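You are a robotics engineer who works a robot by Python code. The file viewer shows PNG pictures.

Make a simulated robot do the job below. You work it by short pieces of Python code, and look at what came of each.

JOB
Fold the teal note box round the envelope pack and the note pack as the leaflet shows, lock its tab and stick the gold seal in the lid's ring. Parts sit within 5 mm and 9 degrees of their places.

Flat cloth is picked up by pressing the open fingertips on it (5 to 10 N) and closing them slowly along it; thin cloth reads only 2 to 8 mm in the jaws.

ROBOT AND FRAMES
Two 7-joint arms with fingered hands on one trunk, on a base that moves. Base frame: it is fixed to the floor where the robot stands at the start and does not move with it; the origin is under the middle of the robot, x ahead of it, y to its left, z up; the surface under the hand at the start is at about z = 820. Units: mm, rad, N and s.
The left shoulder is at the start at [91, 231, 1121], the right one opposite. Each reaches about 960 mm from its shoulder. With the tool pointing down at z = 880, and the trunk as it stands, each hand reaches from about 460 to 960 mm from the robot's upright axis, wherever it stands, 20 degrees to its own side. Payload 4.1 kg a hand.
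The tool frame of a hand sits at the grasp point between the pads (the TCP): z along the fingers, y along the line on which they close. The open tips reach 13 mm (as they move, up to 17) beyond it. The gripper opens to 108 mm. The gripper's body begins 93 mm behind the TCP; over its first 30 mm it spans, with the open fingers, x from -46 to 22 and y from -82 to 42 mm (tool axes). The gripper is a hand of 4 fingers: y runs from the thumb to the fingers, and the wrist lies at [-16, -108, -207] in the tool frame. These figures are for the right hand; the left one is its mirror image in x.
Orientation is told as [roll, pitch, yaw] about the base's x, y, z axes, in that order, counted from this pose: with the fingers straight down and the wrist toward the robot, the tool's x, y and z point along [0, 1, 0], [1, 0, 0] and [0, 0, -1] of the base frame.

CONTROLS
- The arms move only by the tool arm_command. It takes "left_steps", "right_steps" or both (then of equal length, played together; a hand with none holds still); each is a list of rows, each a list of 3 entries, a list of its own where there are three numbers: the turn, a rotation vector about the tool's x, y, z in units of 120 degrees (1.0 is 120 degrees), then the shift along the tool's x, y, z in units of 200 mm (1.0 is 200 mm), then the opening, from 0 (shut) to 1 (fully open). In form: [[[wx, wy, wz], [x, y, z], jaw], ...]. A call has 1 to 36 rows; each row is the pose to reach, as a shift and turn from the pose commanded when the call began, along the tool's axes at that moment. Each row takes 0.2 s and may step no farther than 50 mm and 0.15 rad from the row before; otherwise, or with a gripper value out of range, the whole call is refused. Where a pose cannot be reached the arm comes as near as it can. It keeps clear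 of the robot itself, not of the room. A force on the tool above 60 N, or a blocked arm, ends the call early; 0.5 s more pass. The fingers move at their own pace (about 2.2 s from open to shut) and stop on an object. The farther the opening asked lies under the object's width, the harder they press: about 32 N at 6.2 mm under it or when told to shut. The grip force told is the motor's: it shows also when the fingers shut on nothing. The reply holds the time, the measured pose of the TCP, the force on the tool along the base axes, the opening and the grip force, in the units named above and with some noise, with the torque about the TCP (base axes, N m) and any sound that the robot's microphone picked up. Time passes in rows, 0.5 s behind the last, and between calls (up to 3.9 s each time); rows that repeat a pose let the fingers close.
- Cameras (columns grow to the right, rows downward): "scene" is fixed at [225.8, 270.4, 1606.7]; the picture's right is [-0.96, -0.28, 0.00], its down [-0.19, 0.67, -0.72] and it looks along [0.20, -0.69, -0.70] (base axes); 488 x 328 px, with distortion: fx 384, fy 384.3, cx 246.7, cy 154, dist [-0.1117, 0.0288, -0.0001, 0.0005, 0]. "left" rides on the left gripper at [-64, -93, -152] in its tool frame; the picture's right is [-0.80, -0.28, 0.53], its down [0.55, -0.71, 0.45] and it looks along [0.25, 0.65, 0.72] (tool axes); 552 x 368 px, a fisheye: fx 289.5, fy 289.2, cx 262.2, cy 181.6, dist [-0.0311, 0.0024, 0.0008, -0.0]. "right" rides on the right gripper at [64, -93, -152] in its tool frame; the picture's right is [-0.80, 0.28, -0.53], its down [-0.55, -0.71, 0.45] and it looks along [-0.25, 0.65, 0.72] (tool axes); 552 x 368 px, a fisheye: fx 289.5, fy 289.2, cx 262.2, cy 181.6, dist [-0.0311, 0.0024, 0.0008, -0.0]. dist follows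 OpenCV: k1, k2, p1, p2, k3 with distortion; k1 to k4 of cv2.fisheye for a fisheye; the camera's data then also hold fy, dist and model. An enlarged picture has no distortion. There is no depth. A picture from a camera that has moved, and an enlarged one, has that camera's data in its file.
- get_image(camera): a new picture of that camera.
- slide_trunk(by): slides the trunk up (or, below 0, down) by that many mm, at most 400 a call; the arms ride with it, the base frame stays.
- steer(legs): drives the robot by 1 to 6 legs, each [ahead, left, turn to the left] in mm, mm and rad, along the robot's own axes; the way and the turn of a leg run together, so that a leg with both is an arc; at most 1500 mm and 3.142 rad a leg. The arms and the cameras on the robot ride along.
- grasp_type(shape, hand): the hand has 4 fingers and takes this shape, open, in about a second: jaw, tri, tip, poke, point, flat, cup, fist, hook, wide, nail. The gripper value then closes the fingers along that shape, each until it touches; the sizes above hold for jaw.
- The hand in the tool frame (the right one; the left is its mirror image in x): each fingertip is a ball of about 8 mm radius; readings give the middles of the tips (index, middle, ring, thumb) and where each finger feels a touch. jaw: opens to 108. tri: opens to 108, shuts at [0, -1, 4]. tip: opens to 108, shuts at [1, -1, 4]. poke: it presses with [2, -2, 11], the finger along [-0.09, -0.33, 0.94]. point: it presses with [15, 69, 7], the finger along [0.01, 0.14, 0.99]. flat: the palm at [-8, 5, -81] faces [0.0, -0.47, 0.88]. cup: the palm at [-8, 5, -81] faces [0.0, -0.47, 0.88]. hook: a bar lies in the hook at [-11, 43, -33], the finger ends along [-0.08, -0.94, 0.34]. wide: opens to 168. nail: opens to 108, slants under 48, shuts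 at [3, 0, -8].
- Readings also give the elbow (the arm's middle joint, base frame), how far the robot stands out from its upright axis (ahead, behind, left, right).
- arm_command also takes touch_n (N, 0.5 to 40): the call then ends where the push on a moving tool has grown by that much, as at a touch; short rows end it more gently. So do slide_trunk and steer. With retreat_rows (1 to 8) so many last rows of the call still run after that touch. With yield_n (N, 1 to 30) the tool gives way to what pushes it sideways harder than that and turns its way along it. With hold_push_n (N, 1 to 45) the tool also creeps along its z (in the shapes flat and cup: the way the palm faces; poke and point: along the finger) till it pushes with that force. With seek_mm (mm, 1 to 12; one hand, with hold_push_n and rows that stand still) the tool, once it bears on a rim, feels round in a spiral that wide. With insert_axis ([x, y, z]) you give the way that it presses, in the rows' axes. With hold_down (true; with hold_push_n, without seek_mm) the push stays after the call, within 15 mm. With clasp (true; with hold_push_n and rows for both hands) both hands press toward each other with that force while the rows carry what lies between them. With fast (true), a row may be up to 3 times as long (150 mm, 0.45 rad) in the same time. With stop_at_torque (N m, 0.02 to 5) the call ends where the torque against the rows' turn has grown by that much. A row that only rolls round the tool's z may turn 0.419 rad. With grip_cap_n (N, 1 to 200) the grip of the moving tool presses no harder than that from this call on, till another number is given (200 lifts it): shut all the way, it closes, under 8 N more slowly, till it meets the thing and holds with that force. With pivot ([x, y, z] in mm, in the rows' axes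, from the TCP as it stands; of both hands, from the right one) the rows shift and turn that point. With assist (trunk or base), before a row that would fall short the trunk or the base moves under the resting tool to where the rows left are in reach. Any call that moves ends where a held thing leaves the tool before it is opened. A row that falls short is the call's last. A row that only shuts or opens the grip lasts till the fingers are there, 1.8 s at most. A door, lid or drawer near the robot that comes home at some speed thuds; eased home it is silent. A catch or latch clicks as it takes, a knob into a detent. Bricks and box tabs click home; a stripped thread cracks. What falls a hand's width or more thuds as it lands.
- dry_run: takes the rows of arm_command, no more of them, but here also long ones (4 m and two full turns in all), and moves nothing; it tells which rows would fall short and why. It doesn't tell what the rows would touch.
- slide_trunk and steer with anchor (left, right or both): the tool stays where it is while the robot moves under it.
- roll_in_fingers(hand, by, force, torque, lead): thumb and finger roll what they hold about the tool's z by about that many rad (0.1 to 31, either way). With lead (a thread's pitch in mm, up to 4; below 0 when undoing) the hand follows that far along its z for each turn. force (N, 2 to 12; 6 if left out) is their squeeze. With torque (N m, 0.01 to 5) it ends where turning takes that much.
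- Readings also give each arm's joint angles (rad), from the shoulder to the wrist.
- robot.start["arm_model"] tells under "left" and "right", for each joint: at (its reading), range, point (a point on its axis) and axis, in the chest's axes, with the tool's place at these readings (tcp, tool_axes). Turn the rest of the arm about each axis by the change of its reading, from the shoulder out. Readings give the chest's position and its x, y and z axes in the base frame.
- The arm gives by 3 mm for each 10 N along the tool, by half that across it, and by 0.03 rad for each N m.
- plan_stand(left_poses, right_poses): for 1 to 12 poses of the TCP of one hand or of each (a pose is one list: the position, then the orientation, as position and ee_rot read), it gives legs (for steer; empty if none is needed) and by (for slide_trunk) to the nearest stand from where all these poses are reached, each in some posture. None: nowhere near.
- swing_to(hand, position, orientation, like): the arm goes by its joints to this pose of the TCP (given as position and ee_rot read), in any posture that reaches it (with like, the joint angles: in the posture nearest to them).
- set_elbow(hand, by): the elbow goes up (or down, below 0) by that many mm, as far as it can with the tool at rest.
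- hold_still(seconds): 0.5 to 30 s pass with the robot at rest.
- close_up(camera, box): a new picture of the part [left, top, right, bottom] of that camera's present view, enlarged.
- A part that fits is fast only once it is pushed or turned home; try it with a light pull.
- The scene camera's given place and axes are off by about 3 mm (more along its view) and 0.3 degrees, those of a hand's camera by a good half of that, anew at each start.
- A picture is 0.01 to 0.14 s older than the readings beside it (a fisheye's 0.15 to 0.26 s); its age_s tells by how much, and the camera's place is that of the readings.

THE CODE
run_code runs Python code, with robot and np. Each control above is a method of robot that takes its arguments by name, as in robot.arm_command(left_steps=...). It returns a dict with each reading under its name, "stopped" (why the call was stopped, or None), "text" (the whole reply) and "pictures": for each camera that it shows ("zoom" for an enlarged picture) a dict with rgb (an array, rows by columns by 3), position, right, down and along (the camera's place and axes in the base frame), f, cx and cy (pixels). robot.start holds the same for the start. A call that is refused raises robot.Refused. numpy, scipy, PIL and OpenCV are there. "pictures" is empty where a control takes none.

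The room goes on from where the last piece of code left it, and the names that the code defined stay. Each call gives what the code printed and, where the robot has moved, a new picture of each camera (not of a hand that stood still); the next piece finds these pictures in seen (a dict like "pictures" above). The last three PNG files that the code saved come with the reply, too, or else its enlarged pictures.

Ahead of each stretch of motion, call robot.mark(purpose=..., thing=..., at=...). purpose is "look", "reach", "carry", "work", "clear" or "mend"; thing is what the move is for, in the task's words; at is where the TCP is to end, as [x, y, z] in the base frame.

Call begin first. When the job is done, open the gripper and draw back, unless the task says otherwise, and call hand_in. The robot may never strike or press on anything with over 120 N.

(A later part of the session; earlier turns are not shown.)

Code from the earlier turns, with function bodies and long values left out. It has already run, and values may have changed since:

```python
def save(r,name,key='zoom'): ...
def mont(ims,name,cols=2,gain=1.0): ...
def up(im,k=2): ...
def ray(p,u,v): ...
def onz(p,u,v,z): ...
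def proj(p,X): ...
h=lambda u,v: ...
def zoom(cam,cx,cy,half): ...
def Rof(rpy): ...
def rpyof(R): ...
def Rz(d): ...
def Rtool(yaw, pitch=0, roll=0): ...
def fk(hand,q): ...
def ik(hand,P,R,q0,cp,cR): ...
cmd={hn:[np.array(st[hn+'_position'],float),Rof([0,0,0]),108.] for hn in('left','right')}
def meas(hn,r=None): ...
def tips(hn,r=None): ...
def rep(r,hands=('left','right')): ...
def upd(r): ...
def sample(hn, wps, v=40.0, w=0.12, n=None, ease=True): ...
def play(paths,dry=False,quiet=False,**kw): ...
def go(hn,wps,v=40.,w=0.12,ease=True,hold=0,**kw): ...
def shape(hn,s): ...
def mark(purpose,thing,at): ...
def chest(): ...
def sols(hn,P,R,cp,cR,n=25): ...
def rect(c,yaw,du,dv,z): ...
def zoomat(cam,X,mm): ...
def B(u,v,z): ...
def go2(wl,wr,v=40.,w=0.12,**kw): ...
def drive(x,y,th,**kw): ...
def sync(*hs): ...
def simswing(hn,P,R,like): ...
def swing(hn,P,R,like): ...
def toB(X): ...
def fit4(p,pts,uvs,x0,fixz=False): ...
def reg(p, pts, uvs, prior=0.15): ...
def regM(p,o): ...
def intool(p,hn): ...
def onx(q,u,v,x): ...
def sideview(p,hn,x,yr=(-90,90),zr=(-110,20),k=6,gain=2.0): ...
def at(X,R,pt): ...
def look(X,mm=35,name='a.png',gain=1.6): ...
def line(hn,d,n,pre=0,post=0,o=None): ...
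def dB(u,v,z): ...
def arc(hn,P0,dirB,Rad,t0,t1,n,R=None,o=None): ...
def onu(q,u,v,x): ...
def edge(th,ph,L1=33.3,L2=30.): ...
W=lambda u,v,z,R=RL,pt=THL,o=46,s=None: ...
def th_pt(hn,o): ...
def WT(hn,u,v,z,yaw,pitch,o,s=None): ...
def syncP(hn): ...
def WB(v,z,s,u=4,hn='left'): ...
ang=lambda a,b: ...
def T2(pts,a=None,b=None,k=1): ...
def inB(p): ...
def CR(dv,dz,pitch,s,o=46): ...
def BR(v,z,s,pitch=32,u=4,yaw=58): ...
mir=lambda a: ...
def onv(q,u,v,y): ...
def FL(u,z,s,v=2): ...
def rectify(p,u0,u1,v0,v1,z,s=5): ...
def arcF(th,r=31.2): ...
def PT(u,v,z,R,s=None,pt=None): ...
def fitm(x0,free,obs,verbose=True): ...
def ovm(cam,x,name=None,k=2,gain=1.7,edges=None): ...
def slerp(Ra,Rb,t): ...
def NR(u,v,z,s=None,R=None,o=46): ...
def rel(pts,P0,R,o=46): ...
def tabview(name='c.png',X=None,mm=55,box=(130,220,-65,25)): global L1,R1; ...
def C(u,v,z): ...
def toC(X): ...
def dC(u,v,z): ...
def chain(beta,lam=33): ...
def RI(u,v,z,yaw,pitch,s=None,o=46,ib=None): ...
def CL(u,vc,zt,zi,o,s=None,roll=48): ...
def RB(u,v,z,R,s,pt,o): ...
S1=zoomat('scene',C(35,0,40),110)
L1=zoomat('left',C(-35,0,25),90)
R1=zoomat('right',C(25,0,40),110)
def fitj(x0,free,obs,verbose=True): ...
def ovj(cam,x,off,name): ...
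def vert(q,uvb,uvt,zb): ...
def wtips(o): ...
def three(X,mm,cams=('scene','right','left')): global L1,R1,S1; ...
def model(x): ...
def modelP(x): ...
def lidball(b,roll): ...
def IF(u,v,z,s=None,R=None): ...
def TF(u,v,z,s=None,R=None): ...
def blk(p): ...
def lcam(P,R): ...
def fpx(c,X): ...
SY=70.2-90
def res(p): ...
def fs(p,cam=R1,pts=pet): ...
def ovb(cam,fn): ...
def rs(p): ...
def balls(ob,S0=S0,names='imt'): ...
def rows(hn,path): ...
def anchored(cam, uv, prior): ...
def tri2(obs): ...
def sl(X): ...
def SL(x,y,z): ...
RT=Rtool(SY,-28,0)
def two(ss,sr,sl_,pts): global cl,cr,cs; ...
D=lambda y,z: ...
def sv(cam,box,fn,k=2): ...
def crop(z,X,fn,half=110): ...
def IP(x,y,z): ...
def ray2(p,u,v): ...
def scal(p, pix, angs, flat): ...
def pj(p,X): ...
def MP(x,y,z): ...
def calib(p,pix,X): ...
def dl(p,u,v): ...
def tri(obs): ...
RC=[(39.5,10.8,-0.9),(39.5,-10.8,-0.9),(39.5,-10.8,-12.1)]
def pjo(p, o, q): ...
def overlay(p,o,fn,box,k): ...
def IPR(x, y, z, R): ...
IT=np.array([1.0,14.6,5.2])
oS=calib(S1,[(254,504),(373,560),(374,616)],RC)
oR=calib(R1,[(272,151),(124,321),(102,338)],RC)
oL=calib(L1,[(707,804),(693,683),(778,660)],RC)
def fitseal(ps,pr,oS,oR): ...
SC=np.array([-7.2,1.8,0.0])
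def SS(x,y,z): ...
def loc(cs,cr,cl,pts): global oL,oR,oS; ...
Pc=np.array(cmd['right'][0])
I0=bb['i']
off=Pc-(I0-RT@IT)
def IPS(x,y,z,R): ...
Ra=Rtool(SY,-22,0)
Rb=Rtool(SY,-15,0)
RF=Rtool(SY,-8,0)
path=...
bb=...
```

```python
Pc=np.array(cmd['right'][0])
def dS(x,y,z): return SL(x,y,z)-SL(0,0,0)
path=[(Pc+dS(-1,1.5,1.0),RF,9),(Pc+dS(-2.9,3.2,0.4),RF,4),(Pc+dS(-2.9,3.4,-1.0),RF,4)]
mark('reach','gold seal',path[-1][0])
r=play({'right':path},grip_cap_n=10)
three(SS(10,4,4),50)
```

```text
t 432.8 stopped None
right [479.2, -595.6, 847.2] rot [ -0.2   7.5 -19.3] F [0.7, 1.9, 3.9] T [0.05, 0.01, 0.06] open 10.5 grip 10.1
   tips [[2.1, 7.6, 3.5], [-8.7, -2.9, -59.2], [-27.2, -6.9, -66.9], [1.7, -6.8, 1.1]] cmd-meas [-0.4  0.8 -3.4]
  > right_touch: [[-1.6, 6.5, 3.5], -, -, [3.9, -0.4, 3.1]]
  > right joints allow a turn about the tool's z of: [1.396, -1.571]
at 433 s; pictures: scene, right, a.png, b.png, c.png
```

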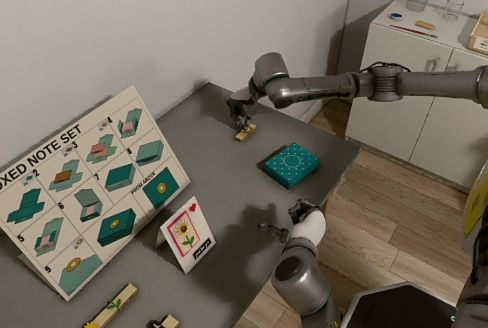

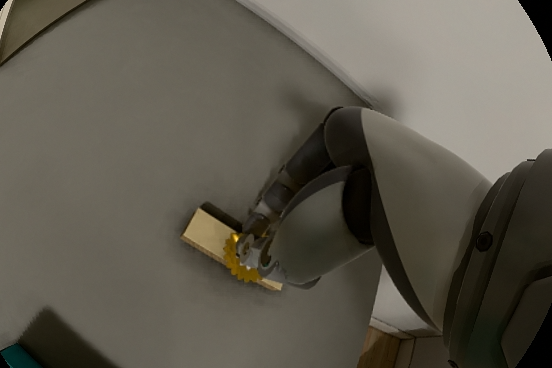

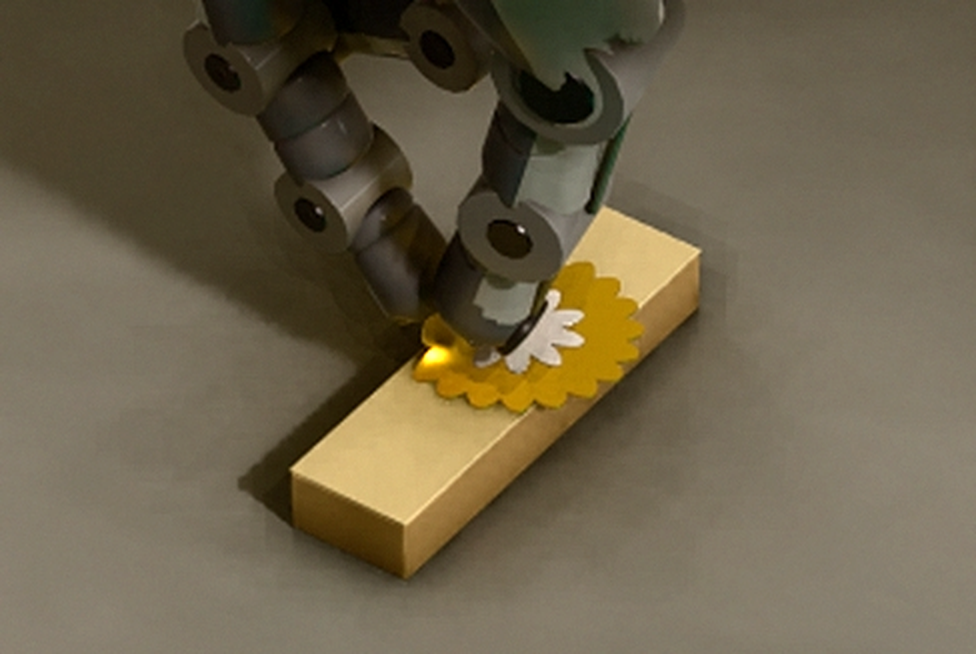

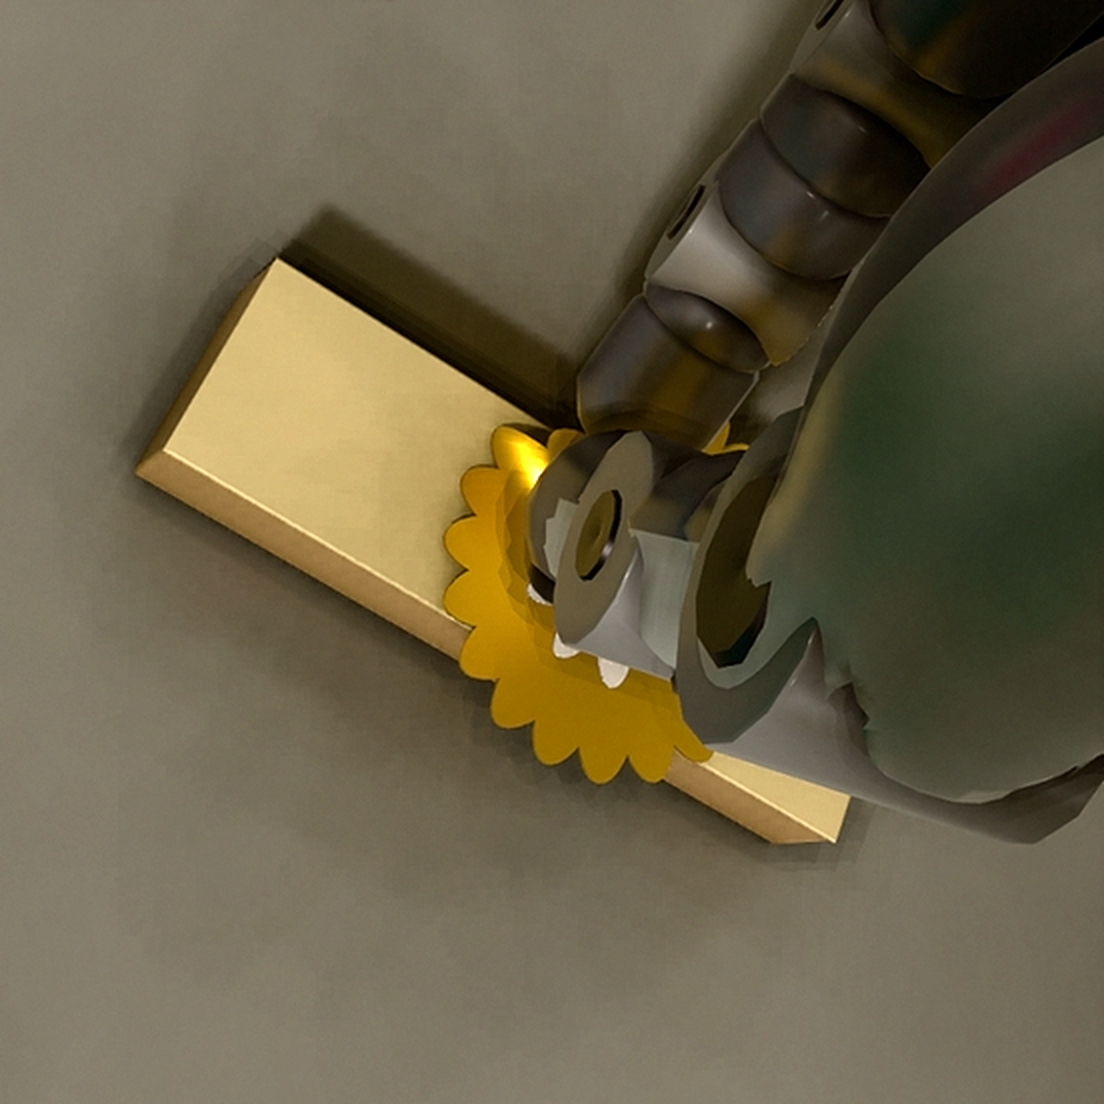

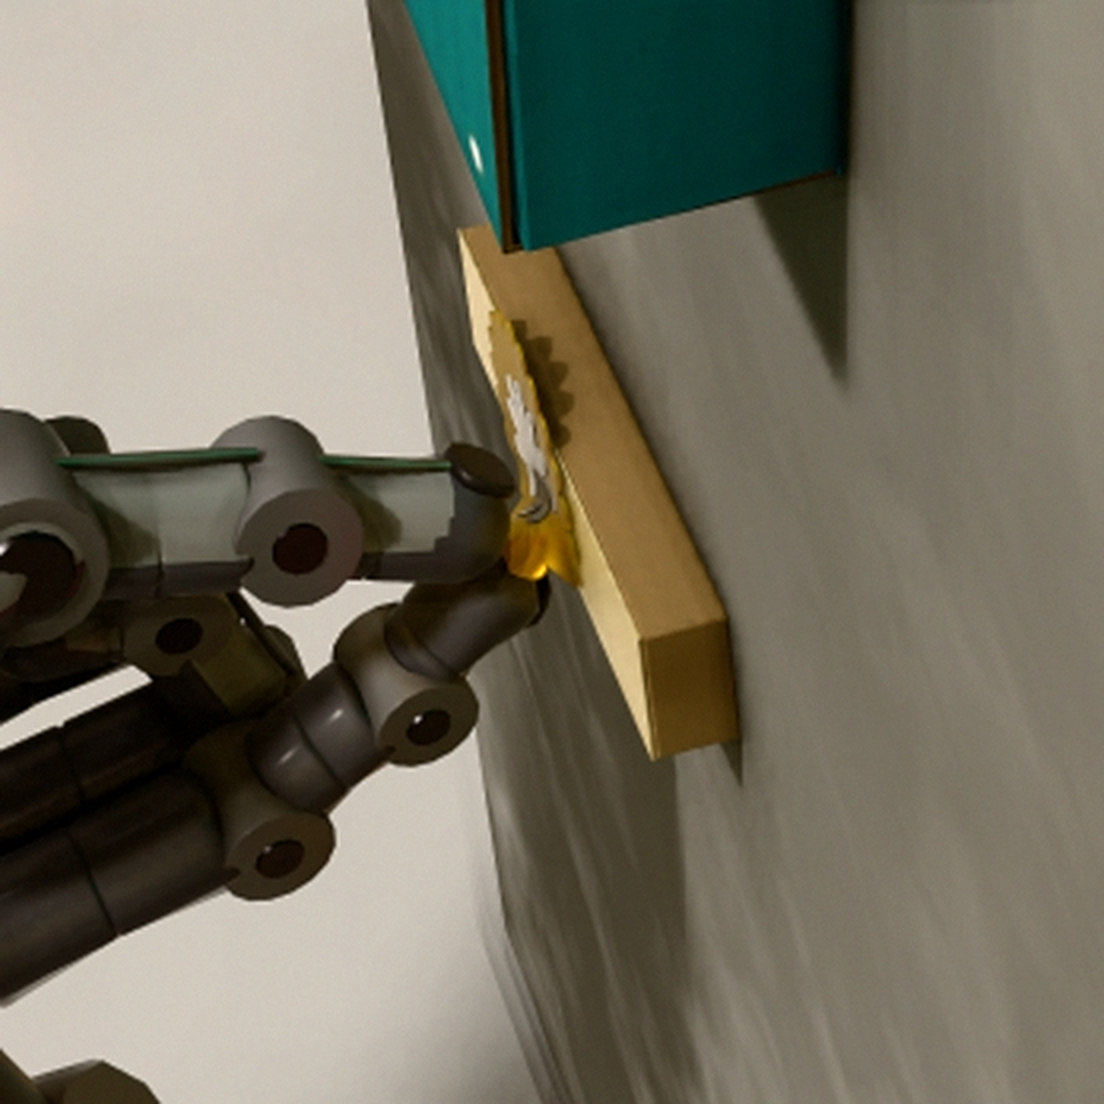

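```python
bb=loc([(291,471),(405,522),(406,578)],[(277,258),(165,449),(136,471)],[(652,758),(638,641),(723,617)],{'i':((404,280),(648,400),(490,585)),'t':((484,302),(603,518),(456,524)),
 's36':((423,325),(560,430),(512,568)),'s18':((414,368),(500,424),(580,585)),'s0':((441,393),(463,475),None)})
print(sl(cmd['right'][0]))
three(SS(10,8,6),22)
```

```text
i SL [ 2.1 15.2  9.3] seal [ 9.3 13.4  9.3] err 1.31
t SL [ 3.   0.4 13. ] seal [10.2 -1.4 13. ] err 0.47
s36 SL [7.7 7.9 7.2] seal [14.9  6.1  7.2] err 1.38
s18 SL [11.3  8.4 -0.3] seal [18.5  6.6 -0.3] err 0.86
s0 SL [13.3  1.4  0.7] seal [20.5 -0.4  0.7] err 0.12
[-1.4  7.3 11.8]
at 433 s; pictures: a.png, b.png, c.png
```

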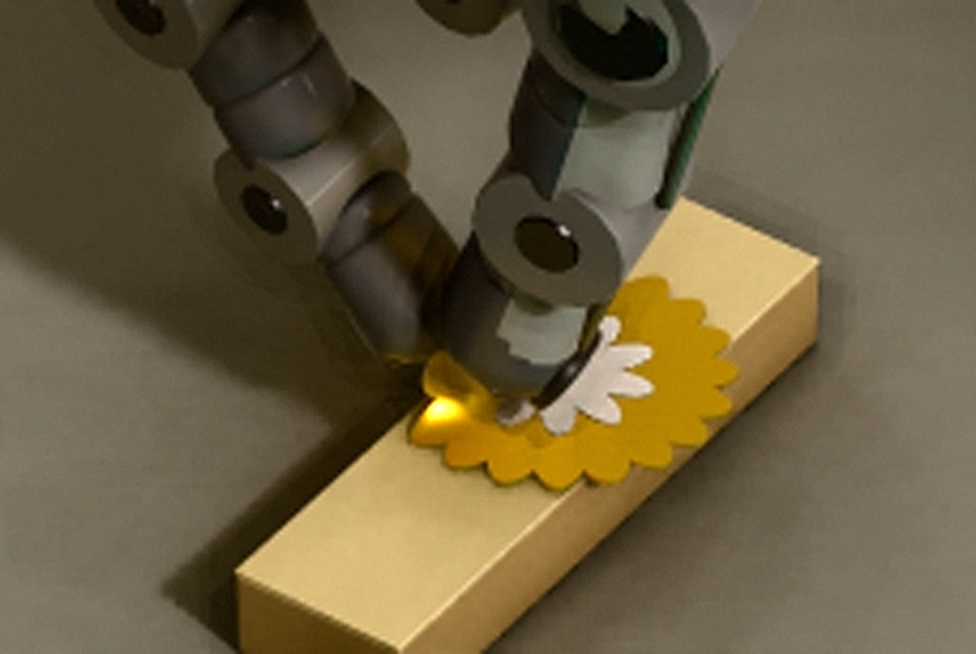

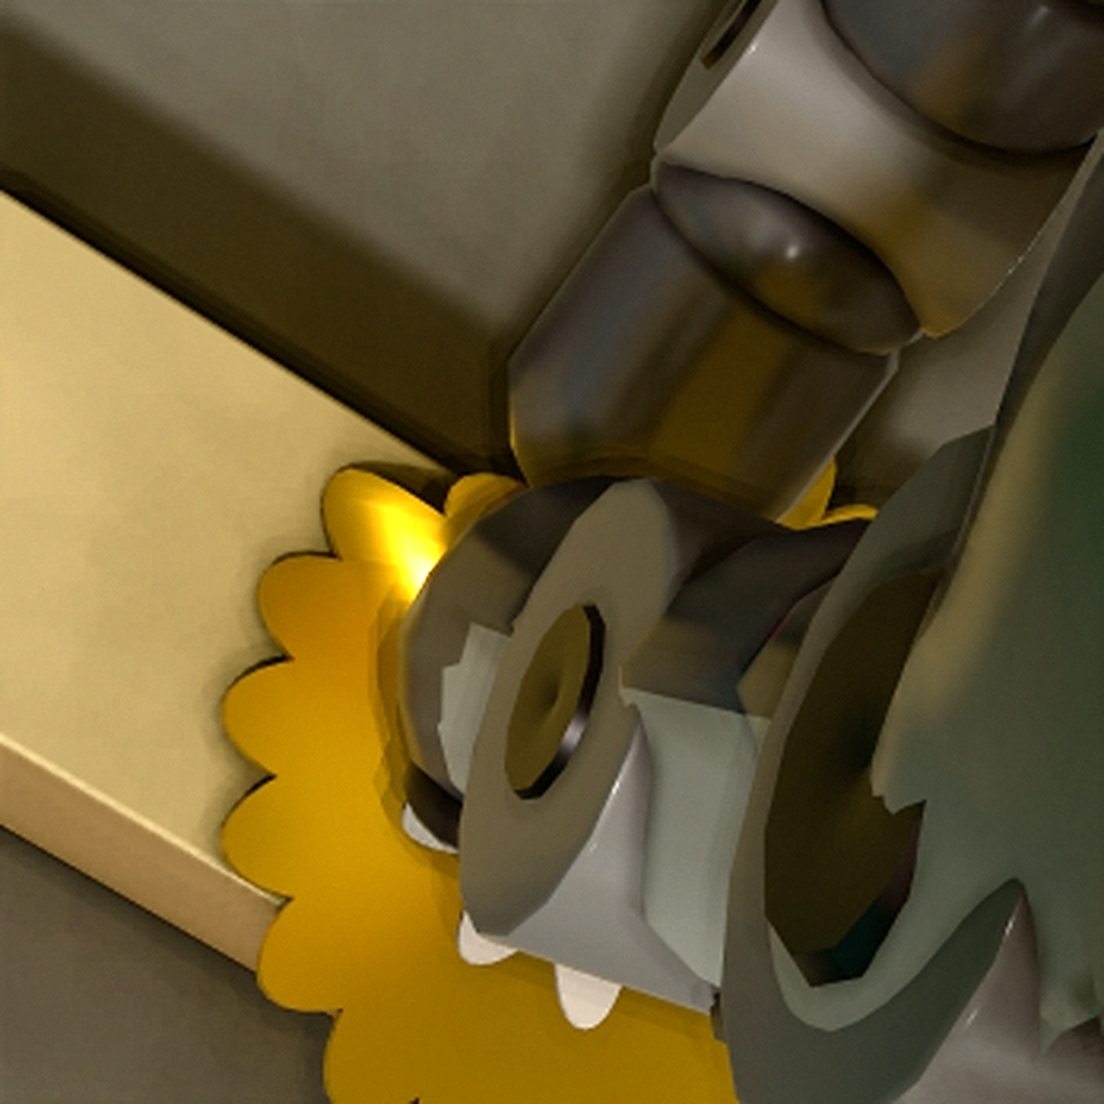

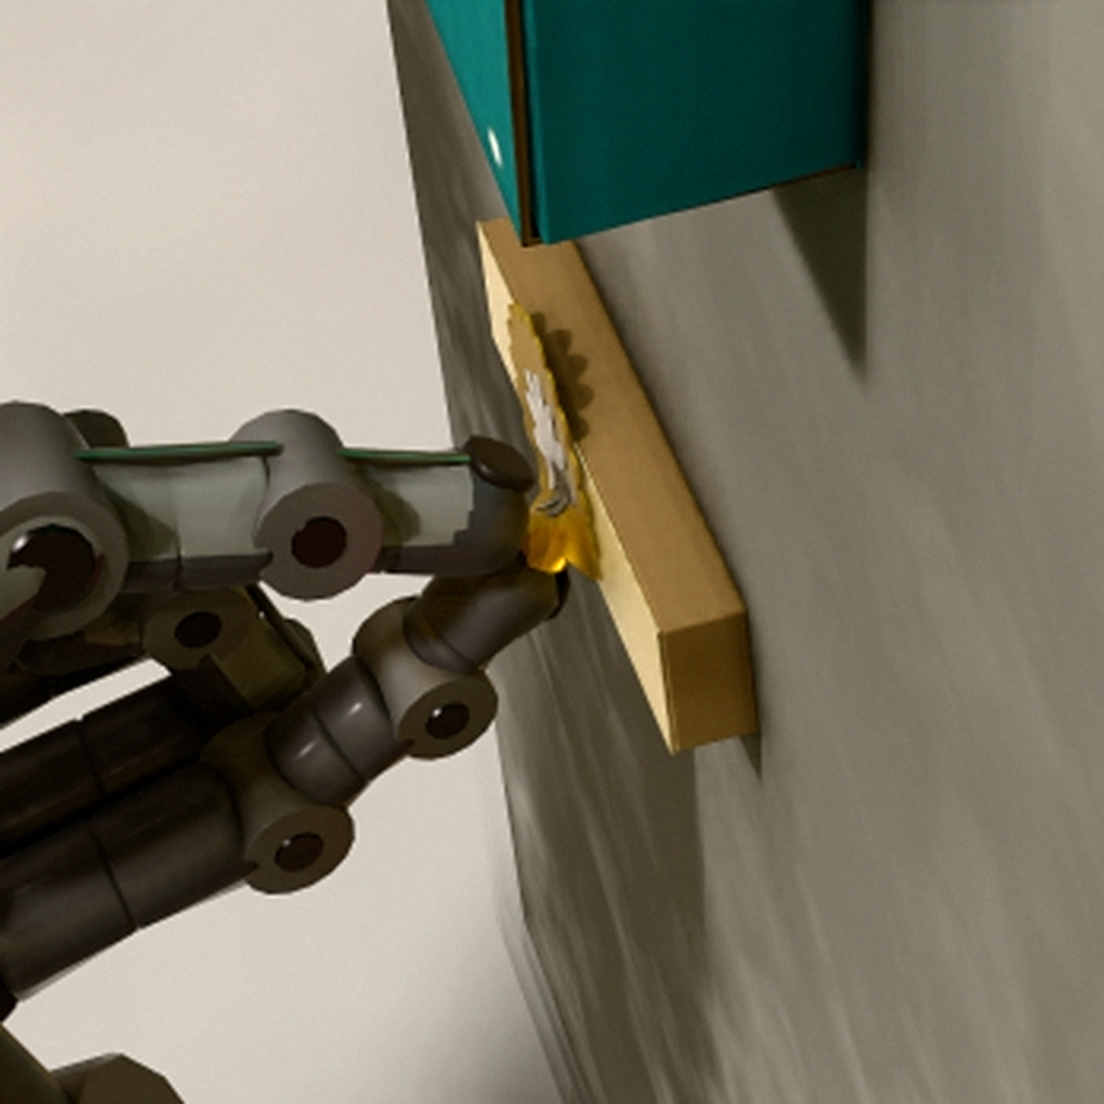

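```python
Pc=np.array(cmd['right'][0]); Mtrue=(bb['i']+bb['t'])/2
off=Pc-(Mtrue-RF@np.array([1.9,0.4,2.3]))+np.array([0,0,2.2])
RG=Rtool(SY,3,0); MG=np.array([1.5,0,3.7])
def MPS(x,y,z,R): return SS(x,y,z)-R@MG+off
R_1=Rtool(SY,-4,0); R_2=Rtool(SY,0,0)
path=[(MPS(9.8,4,10.3,R_1),R_1,13),(MPS(9.5,3,10.3,R_2),R_2,13),(MPS(9,4.5,10.3,RG),RG,8),(MPS(8.8,6.5,10.2,RG),RG,4),(MPS(8.8,6.5,10.2,RG),RG,4)]
mark('mend','gold seal',path[-1][0])
r=play({'right':path},grip_cap_n=8)
three(SS(10,4,4),50)
```

```text
t 434.3 stopped None
right [478.5, -595.2, 847.9] rot [ -0.1  -3.  -19.4] F [-3.0, 2.6, -0.4] T [0.0, 0.01, 0.06] open 9.2 grip 7.7
   tips [[2.2, 6.2, 2.8], [-8.9, -5.0, -59.6], [-26.8, -6.0, -69.9], [0.6, -8.9, 2.2]] cmd-meas [ 0.5 -0.2 -1.5]
  > right_touch: [[-0.3, 2.0, 1.5], -, -, [3.4, -3.8, 2.7]]
  > right joints allow a turn about the tool's z of: [1.745, -1.92]
at 434 s; pictures: scene, right, a.png, b.png, c.png
```

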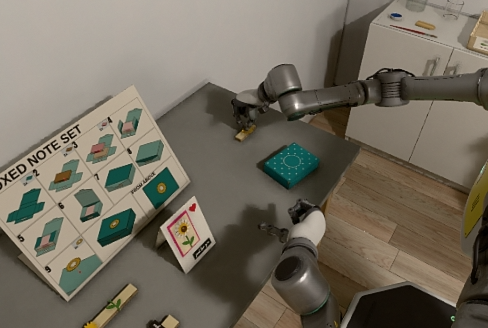

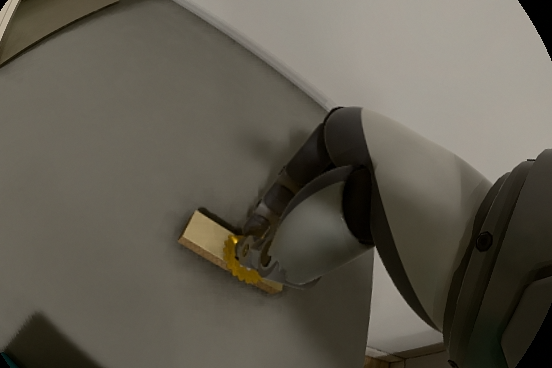

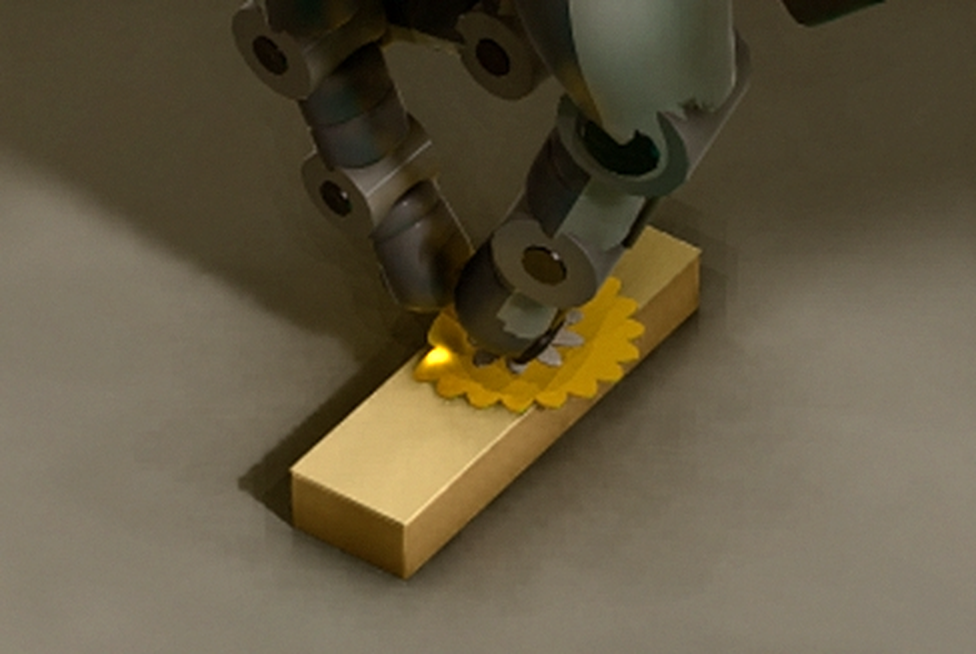

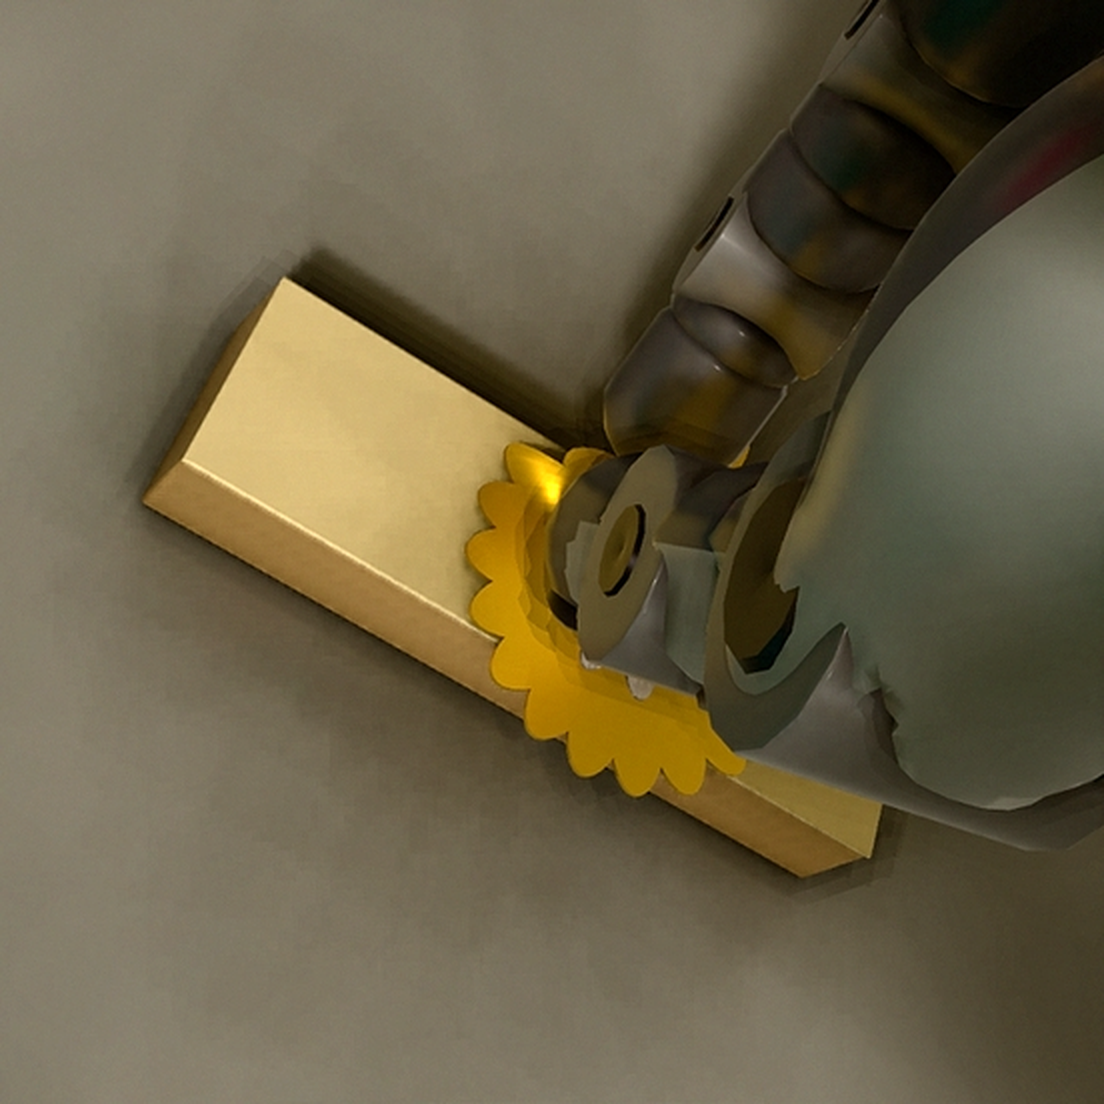

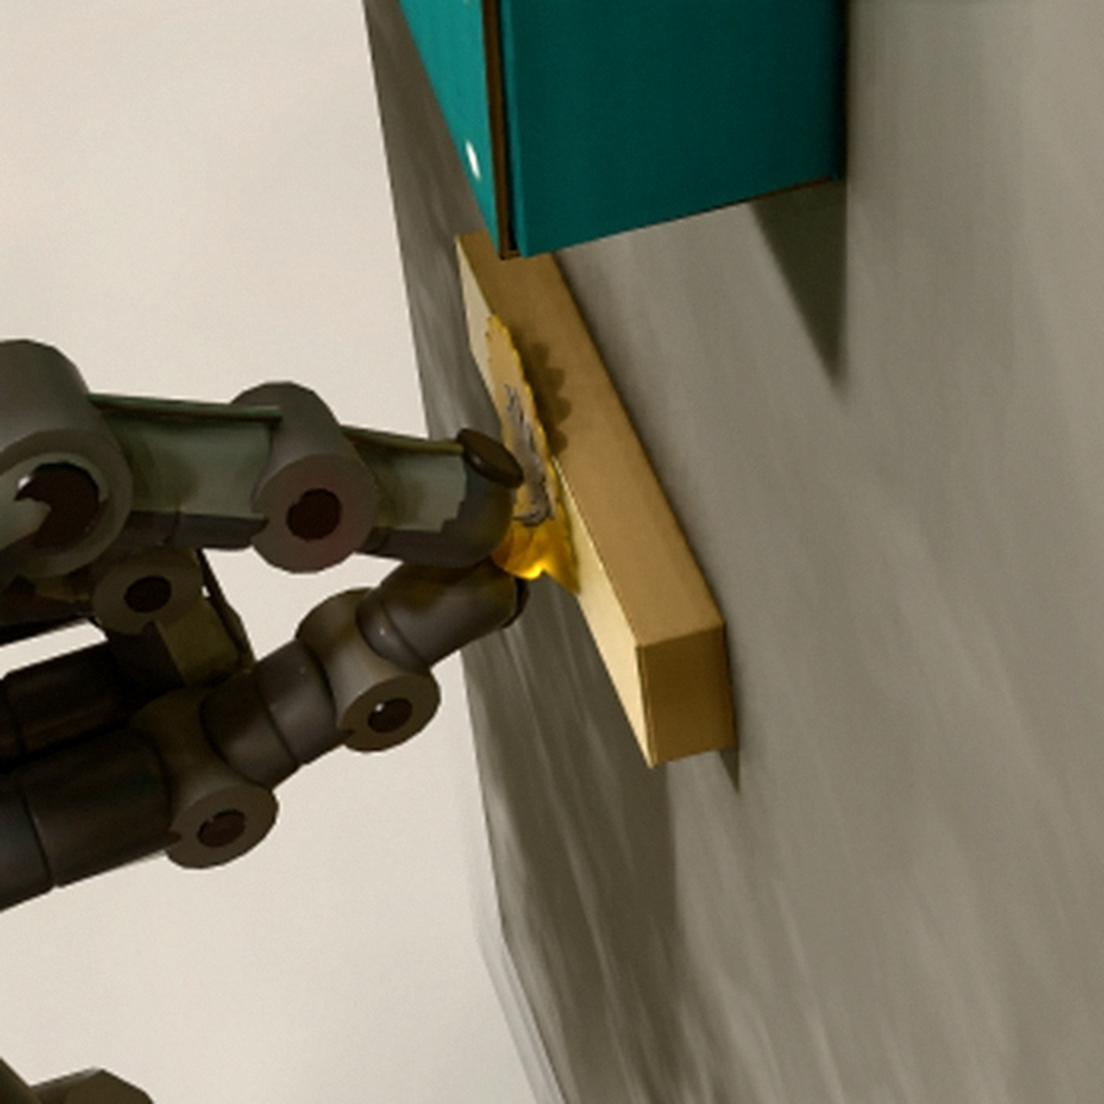

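```python
bb=loc([(291,471),(405,522),(406,578)],[(283,278),(183,461),(142,500)],[(651,766),(637,647),(722,624)],{'i':((424,272),(676,410),(470,590)),'t':((500,305),(622,535),(455,510)),
 's36':((428,330),(577,448),(515,573)),'s18':((414,368),(513,443),(578,592)),'s0':((441,393),(478,492),None)})
print(sl(cmd['right'][0]), sl(r['right_position']))
```

```text
i SL [ 1.5 13.3 11.9] seal [ 8.7 11.5 11.9] err 0.51
t SL [ 2.2 -2.1 12.6] seal [ 9.4 -3.9 12.6] err 0.31
s36 SL [7.3 7.4 6.5] seal [14.5  5.6  6.5] err 0.87
s18 SL [11.1  8.5 -0.3] seal [18.3  6.7 -0.3] err 0.73
s0 SL [13.2  1.4  0.4] seal [20.4 -0.4  0.4] err 0.29
[-1.9  7.7 14.4] [-1.9  7.2 15.9]
at 434 s; pictures: none, as the robot has not moved
```

```python
Pc=np.array(cmd['right'][0]); MG2=np.array([1.4,-1.35,2.5]); Mtrue=(bb['i']+bb['t'])/2
off=Pc-(Mtrue-RG@MG2)
RH=Rtool(SY+20,3,0)
def MPS(x,y,z,R): return SS(x,y,z)-R@MG2+off
R_1=slerp(RG,RH,0.35); R_2=slerp(RG,RH,0.7)
path=[(MPS(9,3.5,12.4,R_1),R_1,12.5),(MPS(8.8,3.3,11.6,R_2),R_2,12.5),(MPS(8.6,3.5,10.4,RH),RH,12.5),(MPS(8.8,5,9.2,RH),RH,0),(MPS(9,6,8.4,RH),RH,0)]+[(MPS(9,6,8.4,RH),RH,0)]*2
mark('mend','gold seal',path[-1][0])
r=play({'right':path},grip_cap_n=8)
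three(SS(10,4,4),50)
```

```text
t 436.2 stopped None
right [483.6, -596.7, 846.8] rot [-0.6 -2.9  0.2] F [0.1, -0.5, 2.5] T [0.0, -0.01, 0.04] open 6.8 grip 6.7
   tips [[0.7, 9.9, 3.2], [-9.2, -4.2, -56.7], [-27.5, -7.5, -65.1], [0.9, -6.4, 1.7]] cmd-meas [-2.   0.8 -4.2]
  > left_mean force: [-0.16, -0.5, -0.1]
  > right_mean force: [-0.93, 0.92, 2.33]
  > right_touch: [[-0.3, 3.2, 2.8], -, -, [2.6, -1.2, 7.2]]
  > right joints allow a turn about the tool's z of: [2.094, -1.571]
at 436 s; pictures: scene, right, a.png, b.png, c.png
```

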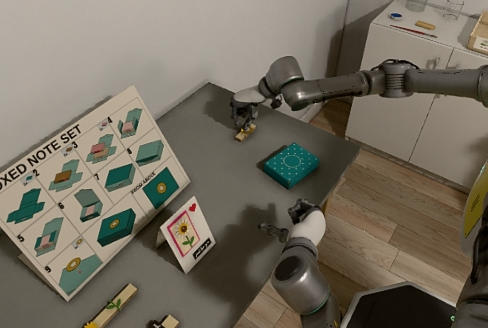

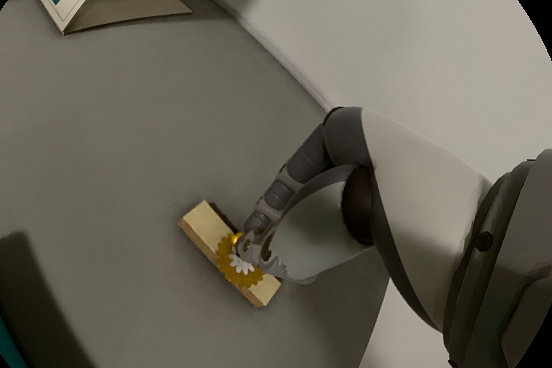

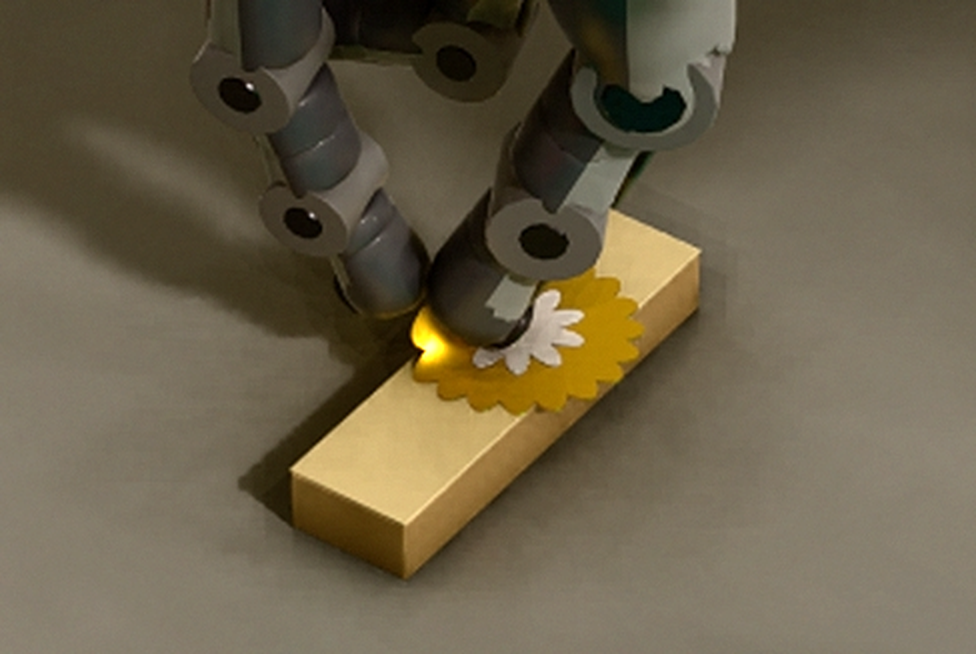

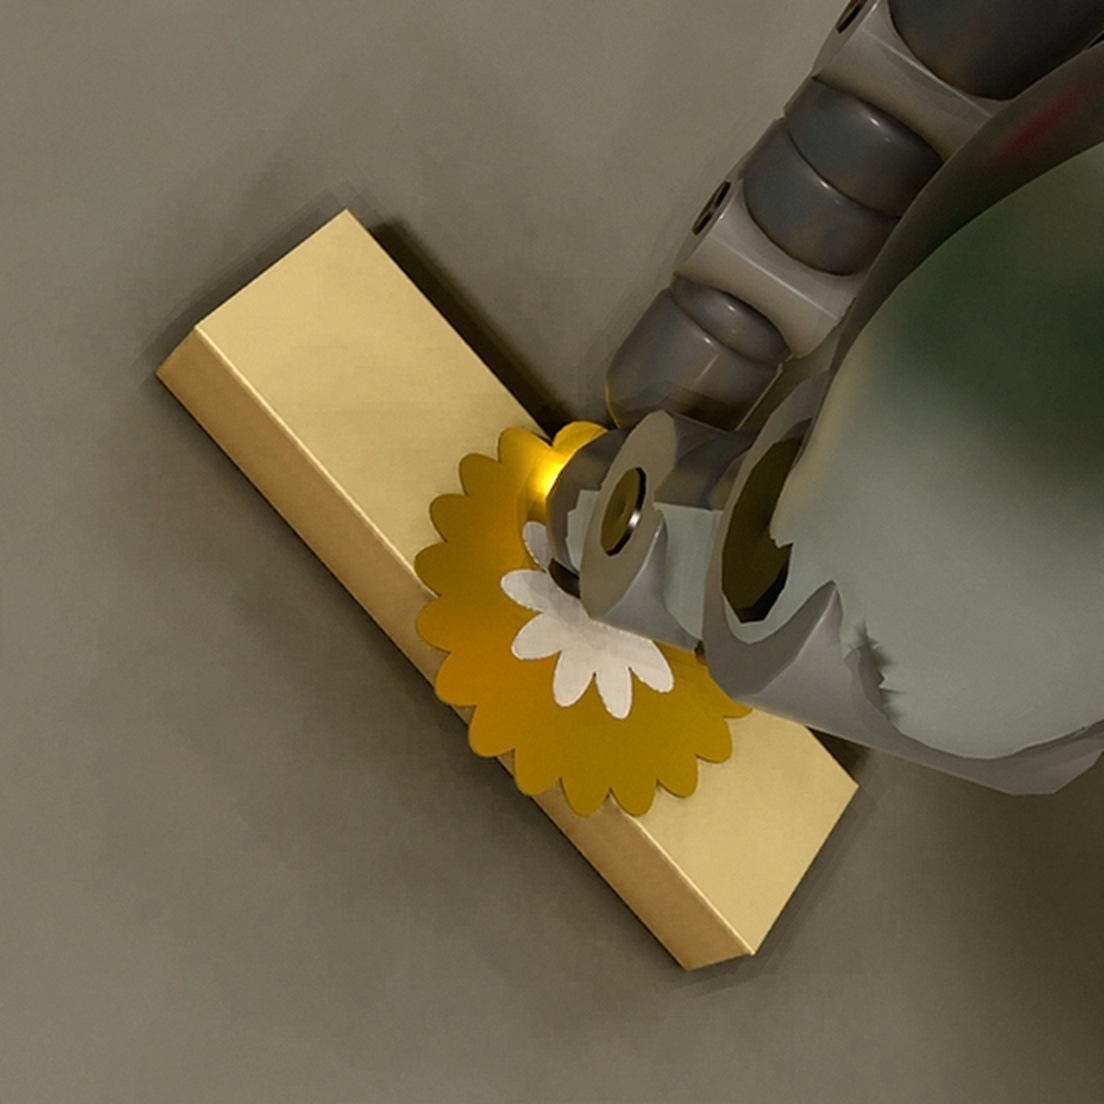

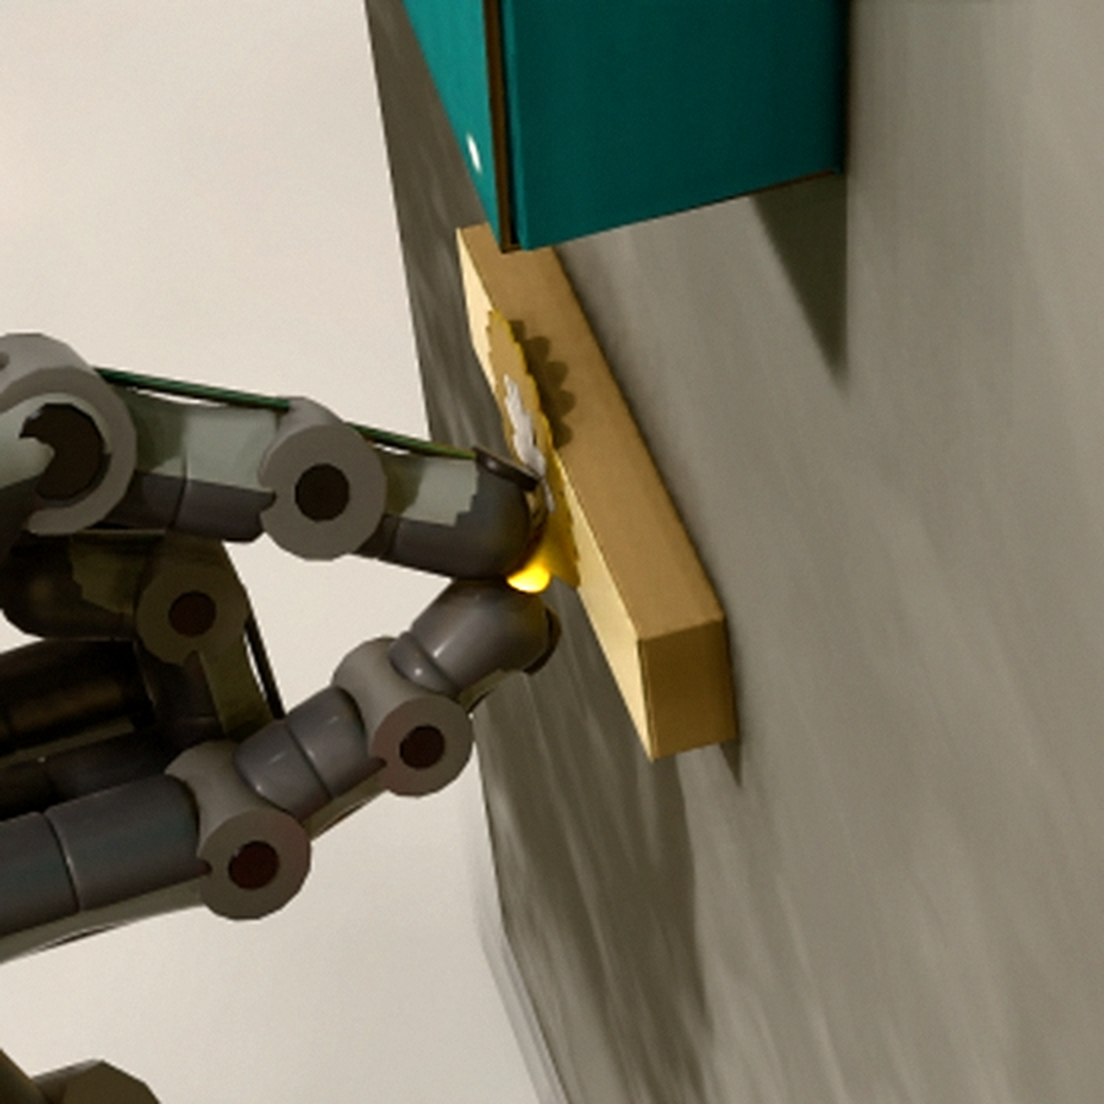

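```python
bb=loc([(291,471),(405,522),(406,578)],[(346,209),(195,326),(156,372)],[(652,758),(638,641),(723,617)],{'i':((384,276),(676,385),(505,627)),'t':((478,297),(620,508),(474,526)),
 's36':((412,335),(580,422),(515,585)),'s18':((414,370),(508,428),(578,586)),'s0':((441,393),(465,455),None)})
print(sl(cmd['right'][0]), sl(r['right_position']))
three(SS(10,10,6),22)
```

```text
i SL [ 3.9 20.   8.8] seal [11.1 18.2  8.8] err 0.43
t SL [ 0.1  4.  10.1] seal [ 7.3  2.2 10.1] err 0.43
s36 SL [8.5 9.4 6.7] seal [15.7  7.6  6.7] err 1.48
s18 SL [11.7  7.9  0. ] seal [18.9  6.1  0. ] err 0.77
s0 SL [13.2  1.5  0.4] seal [20.4 -0.3  0.4] err 0.23
[-1.5 10.3 10.6] [-1.6 12.5 14.8]
at 436 s; pictures: a.png, b.png, c.png
```

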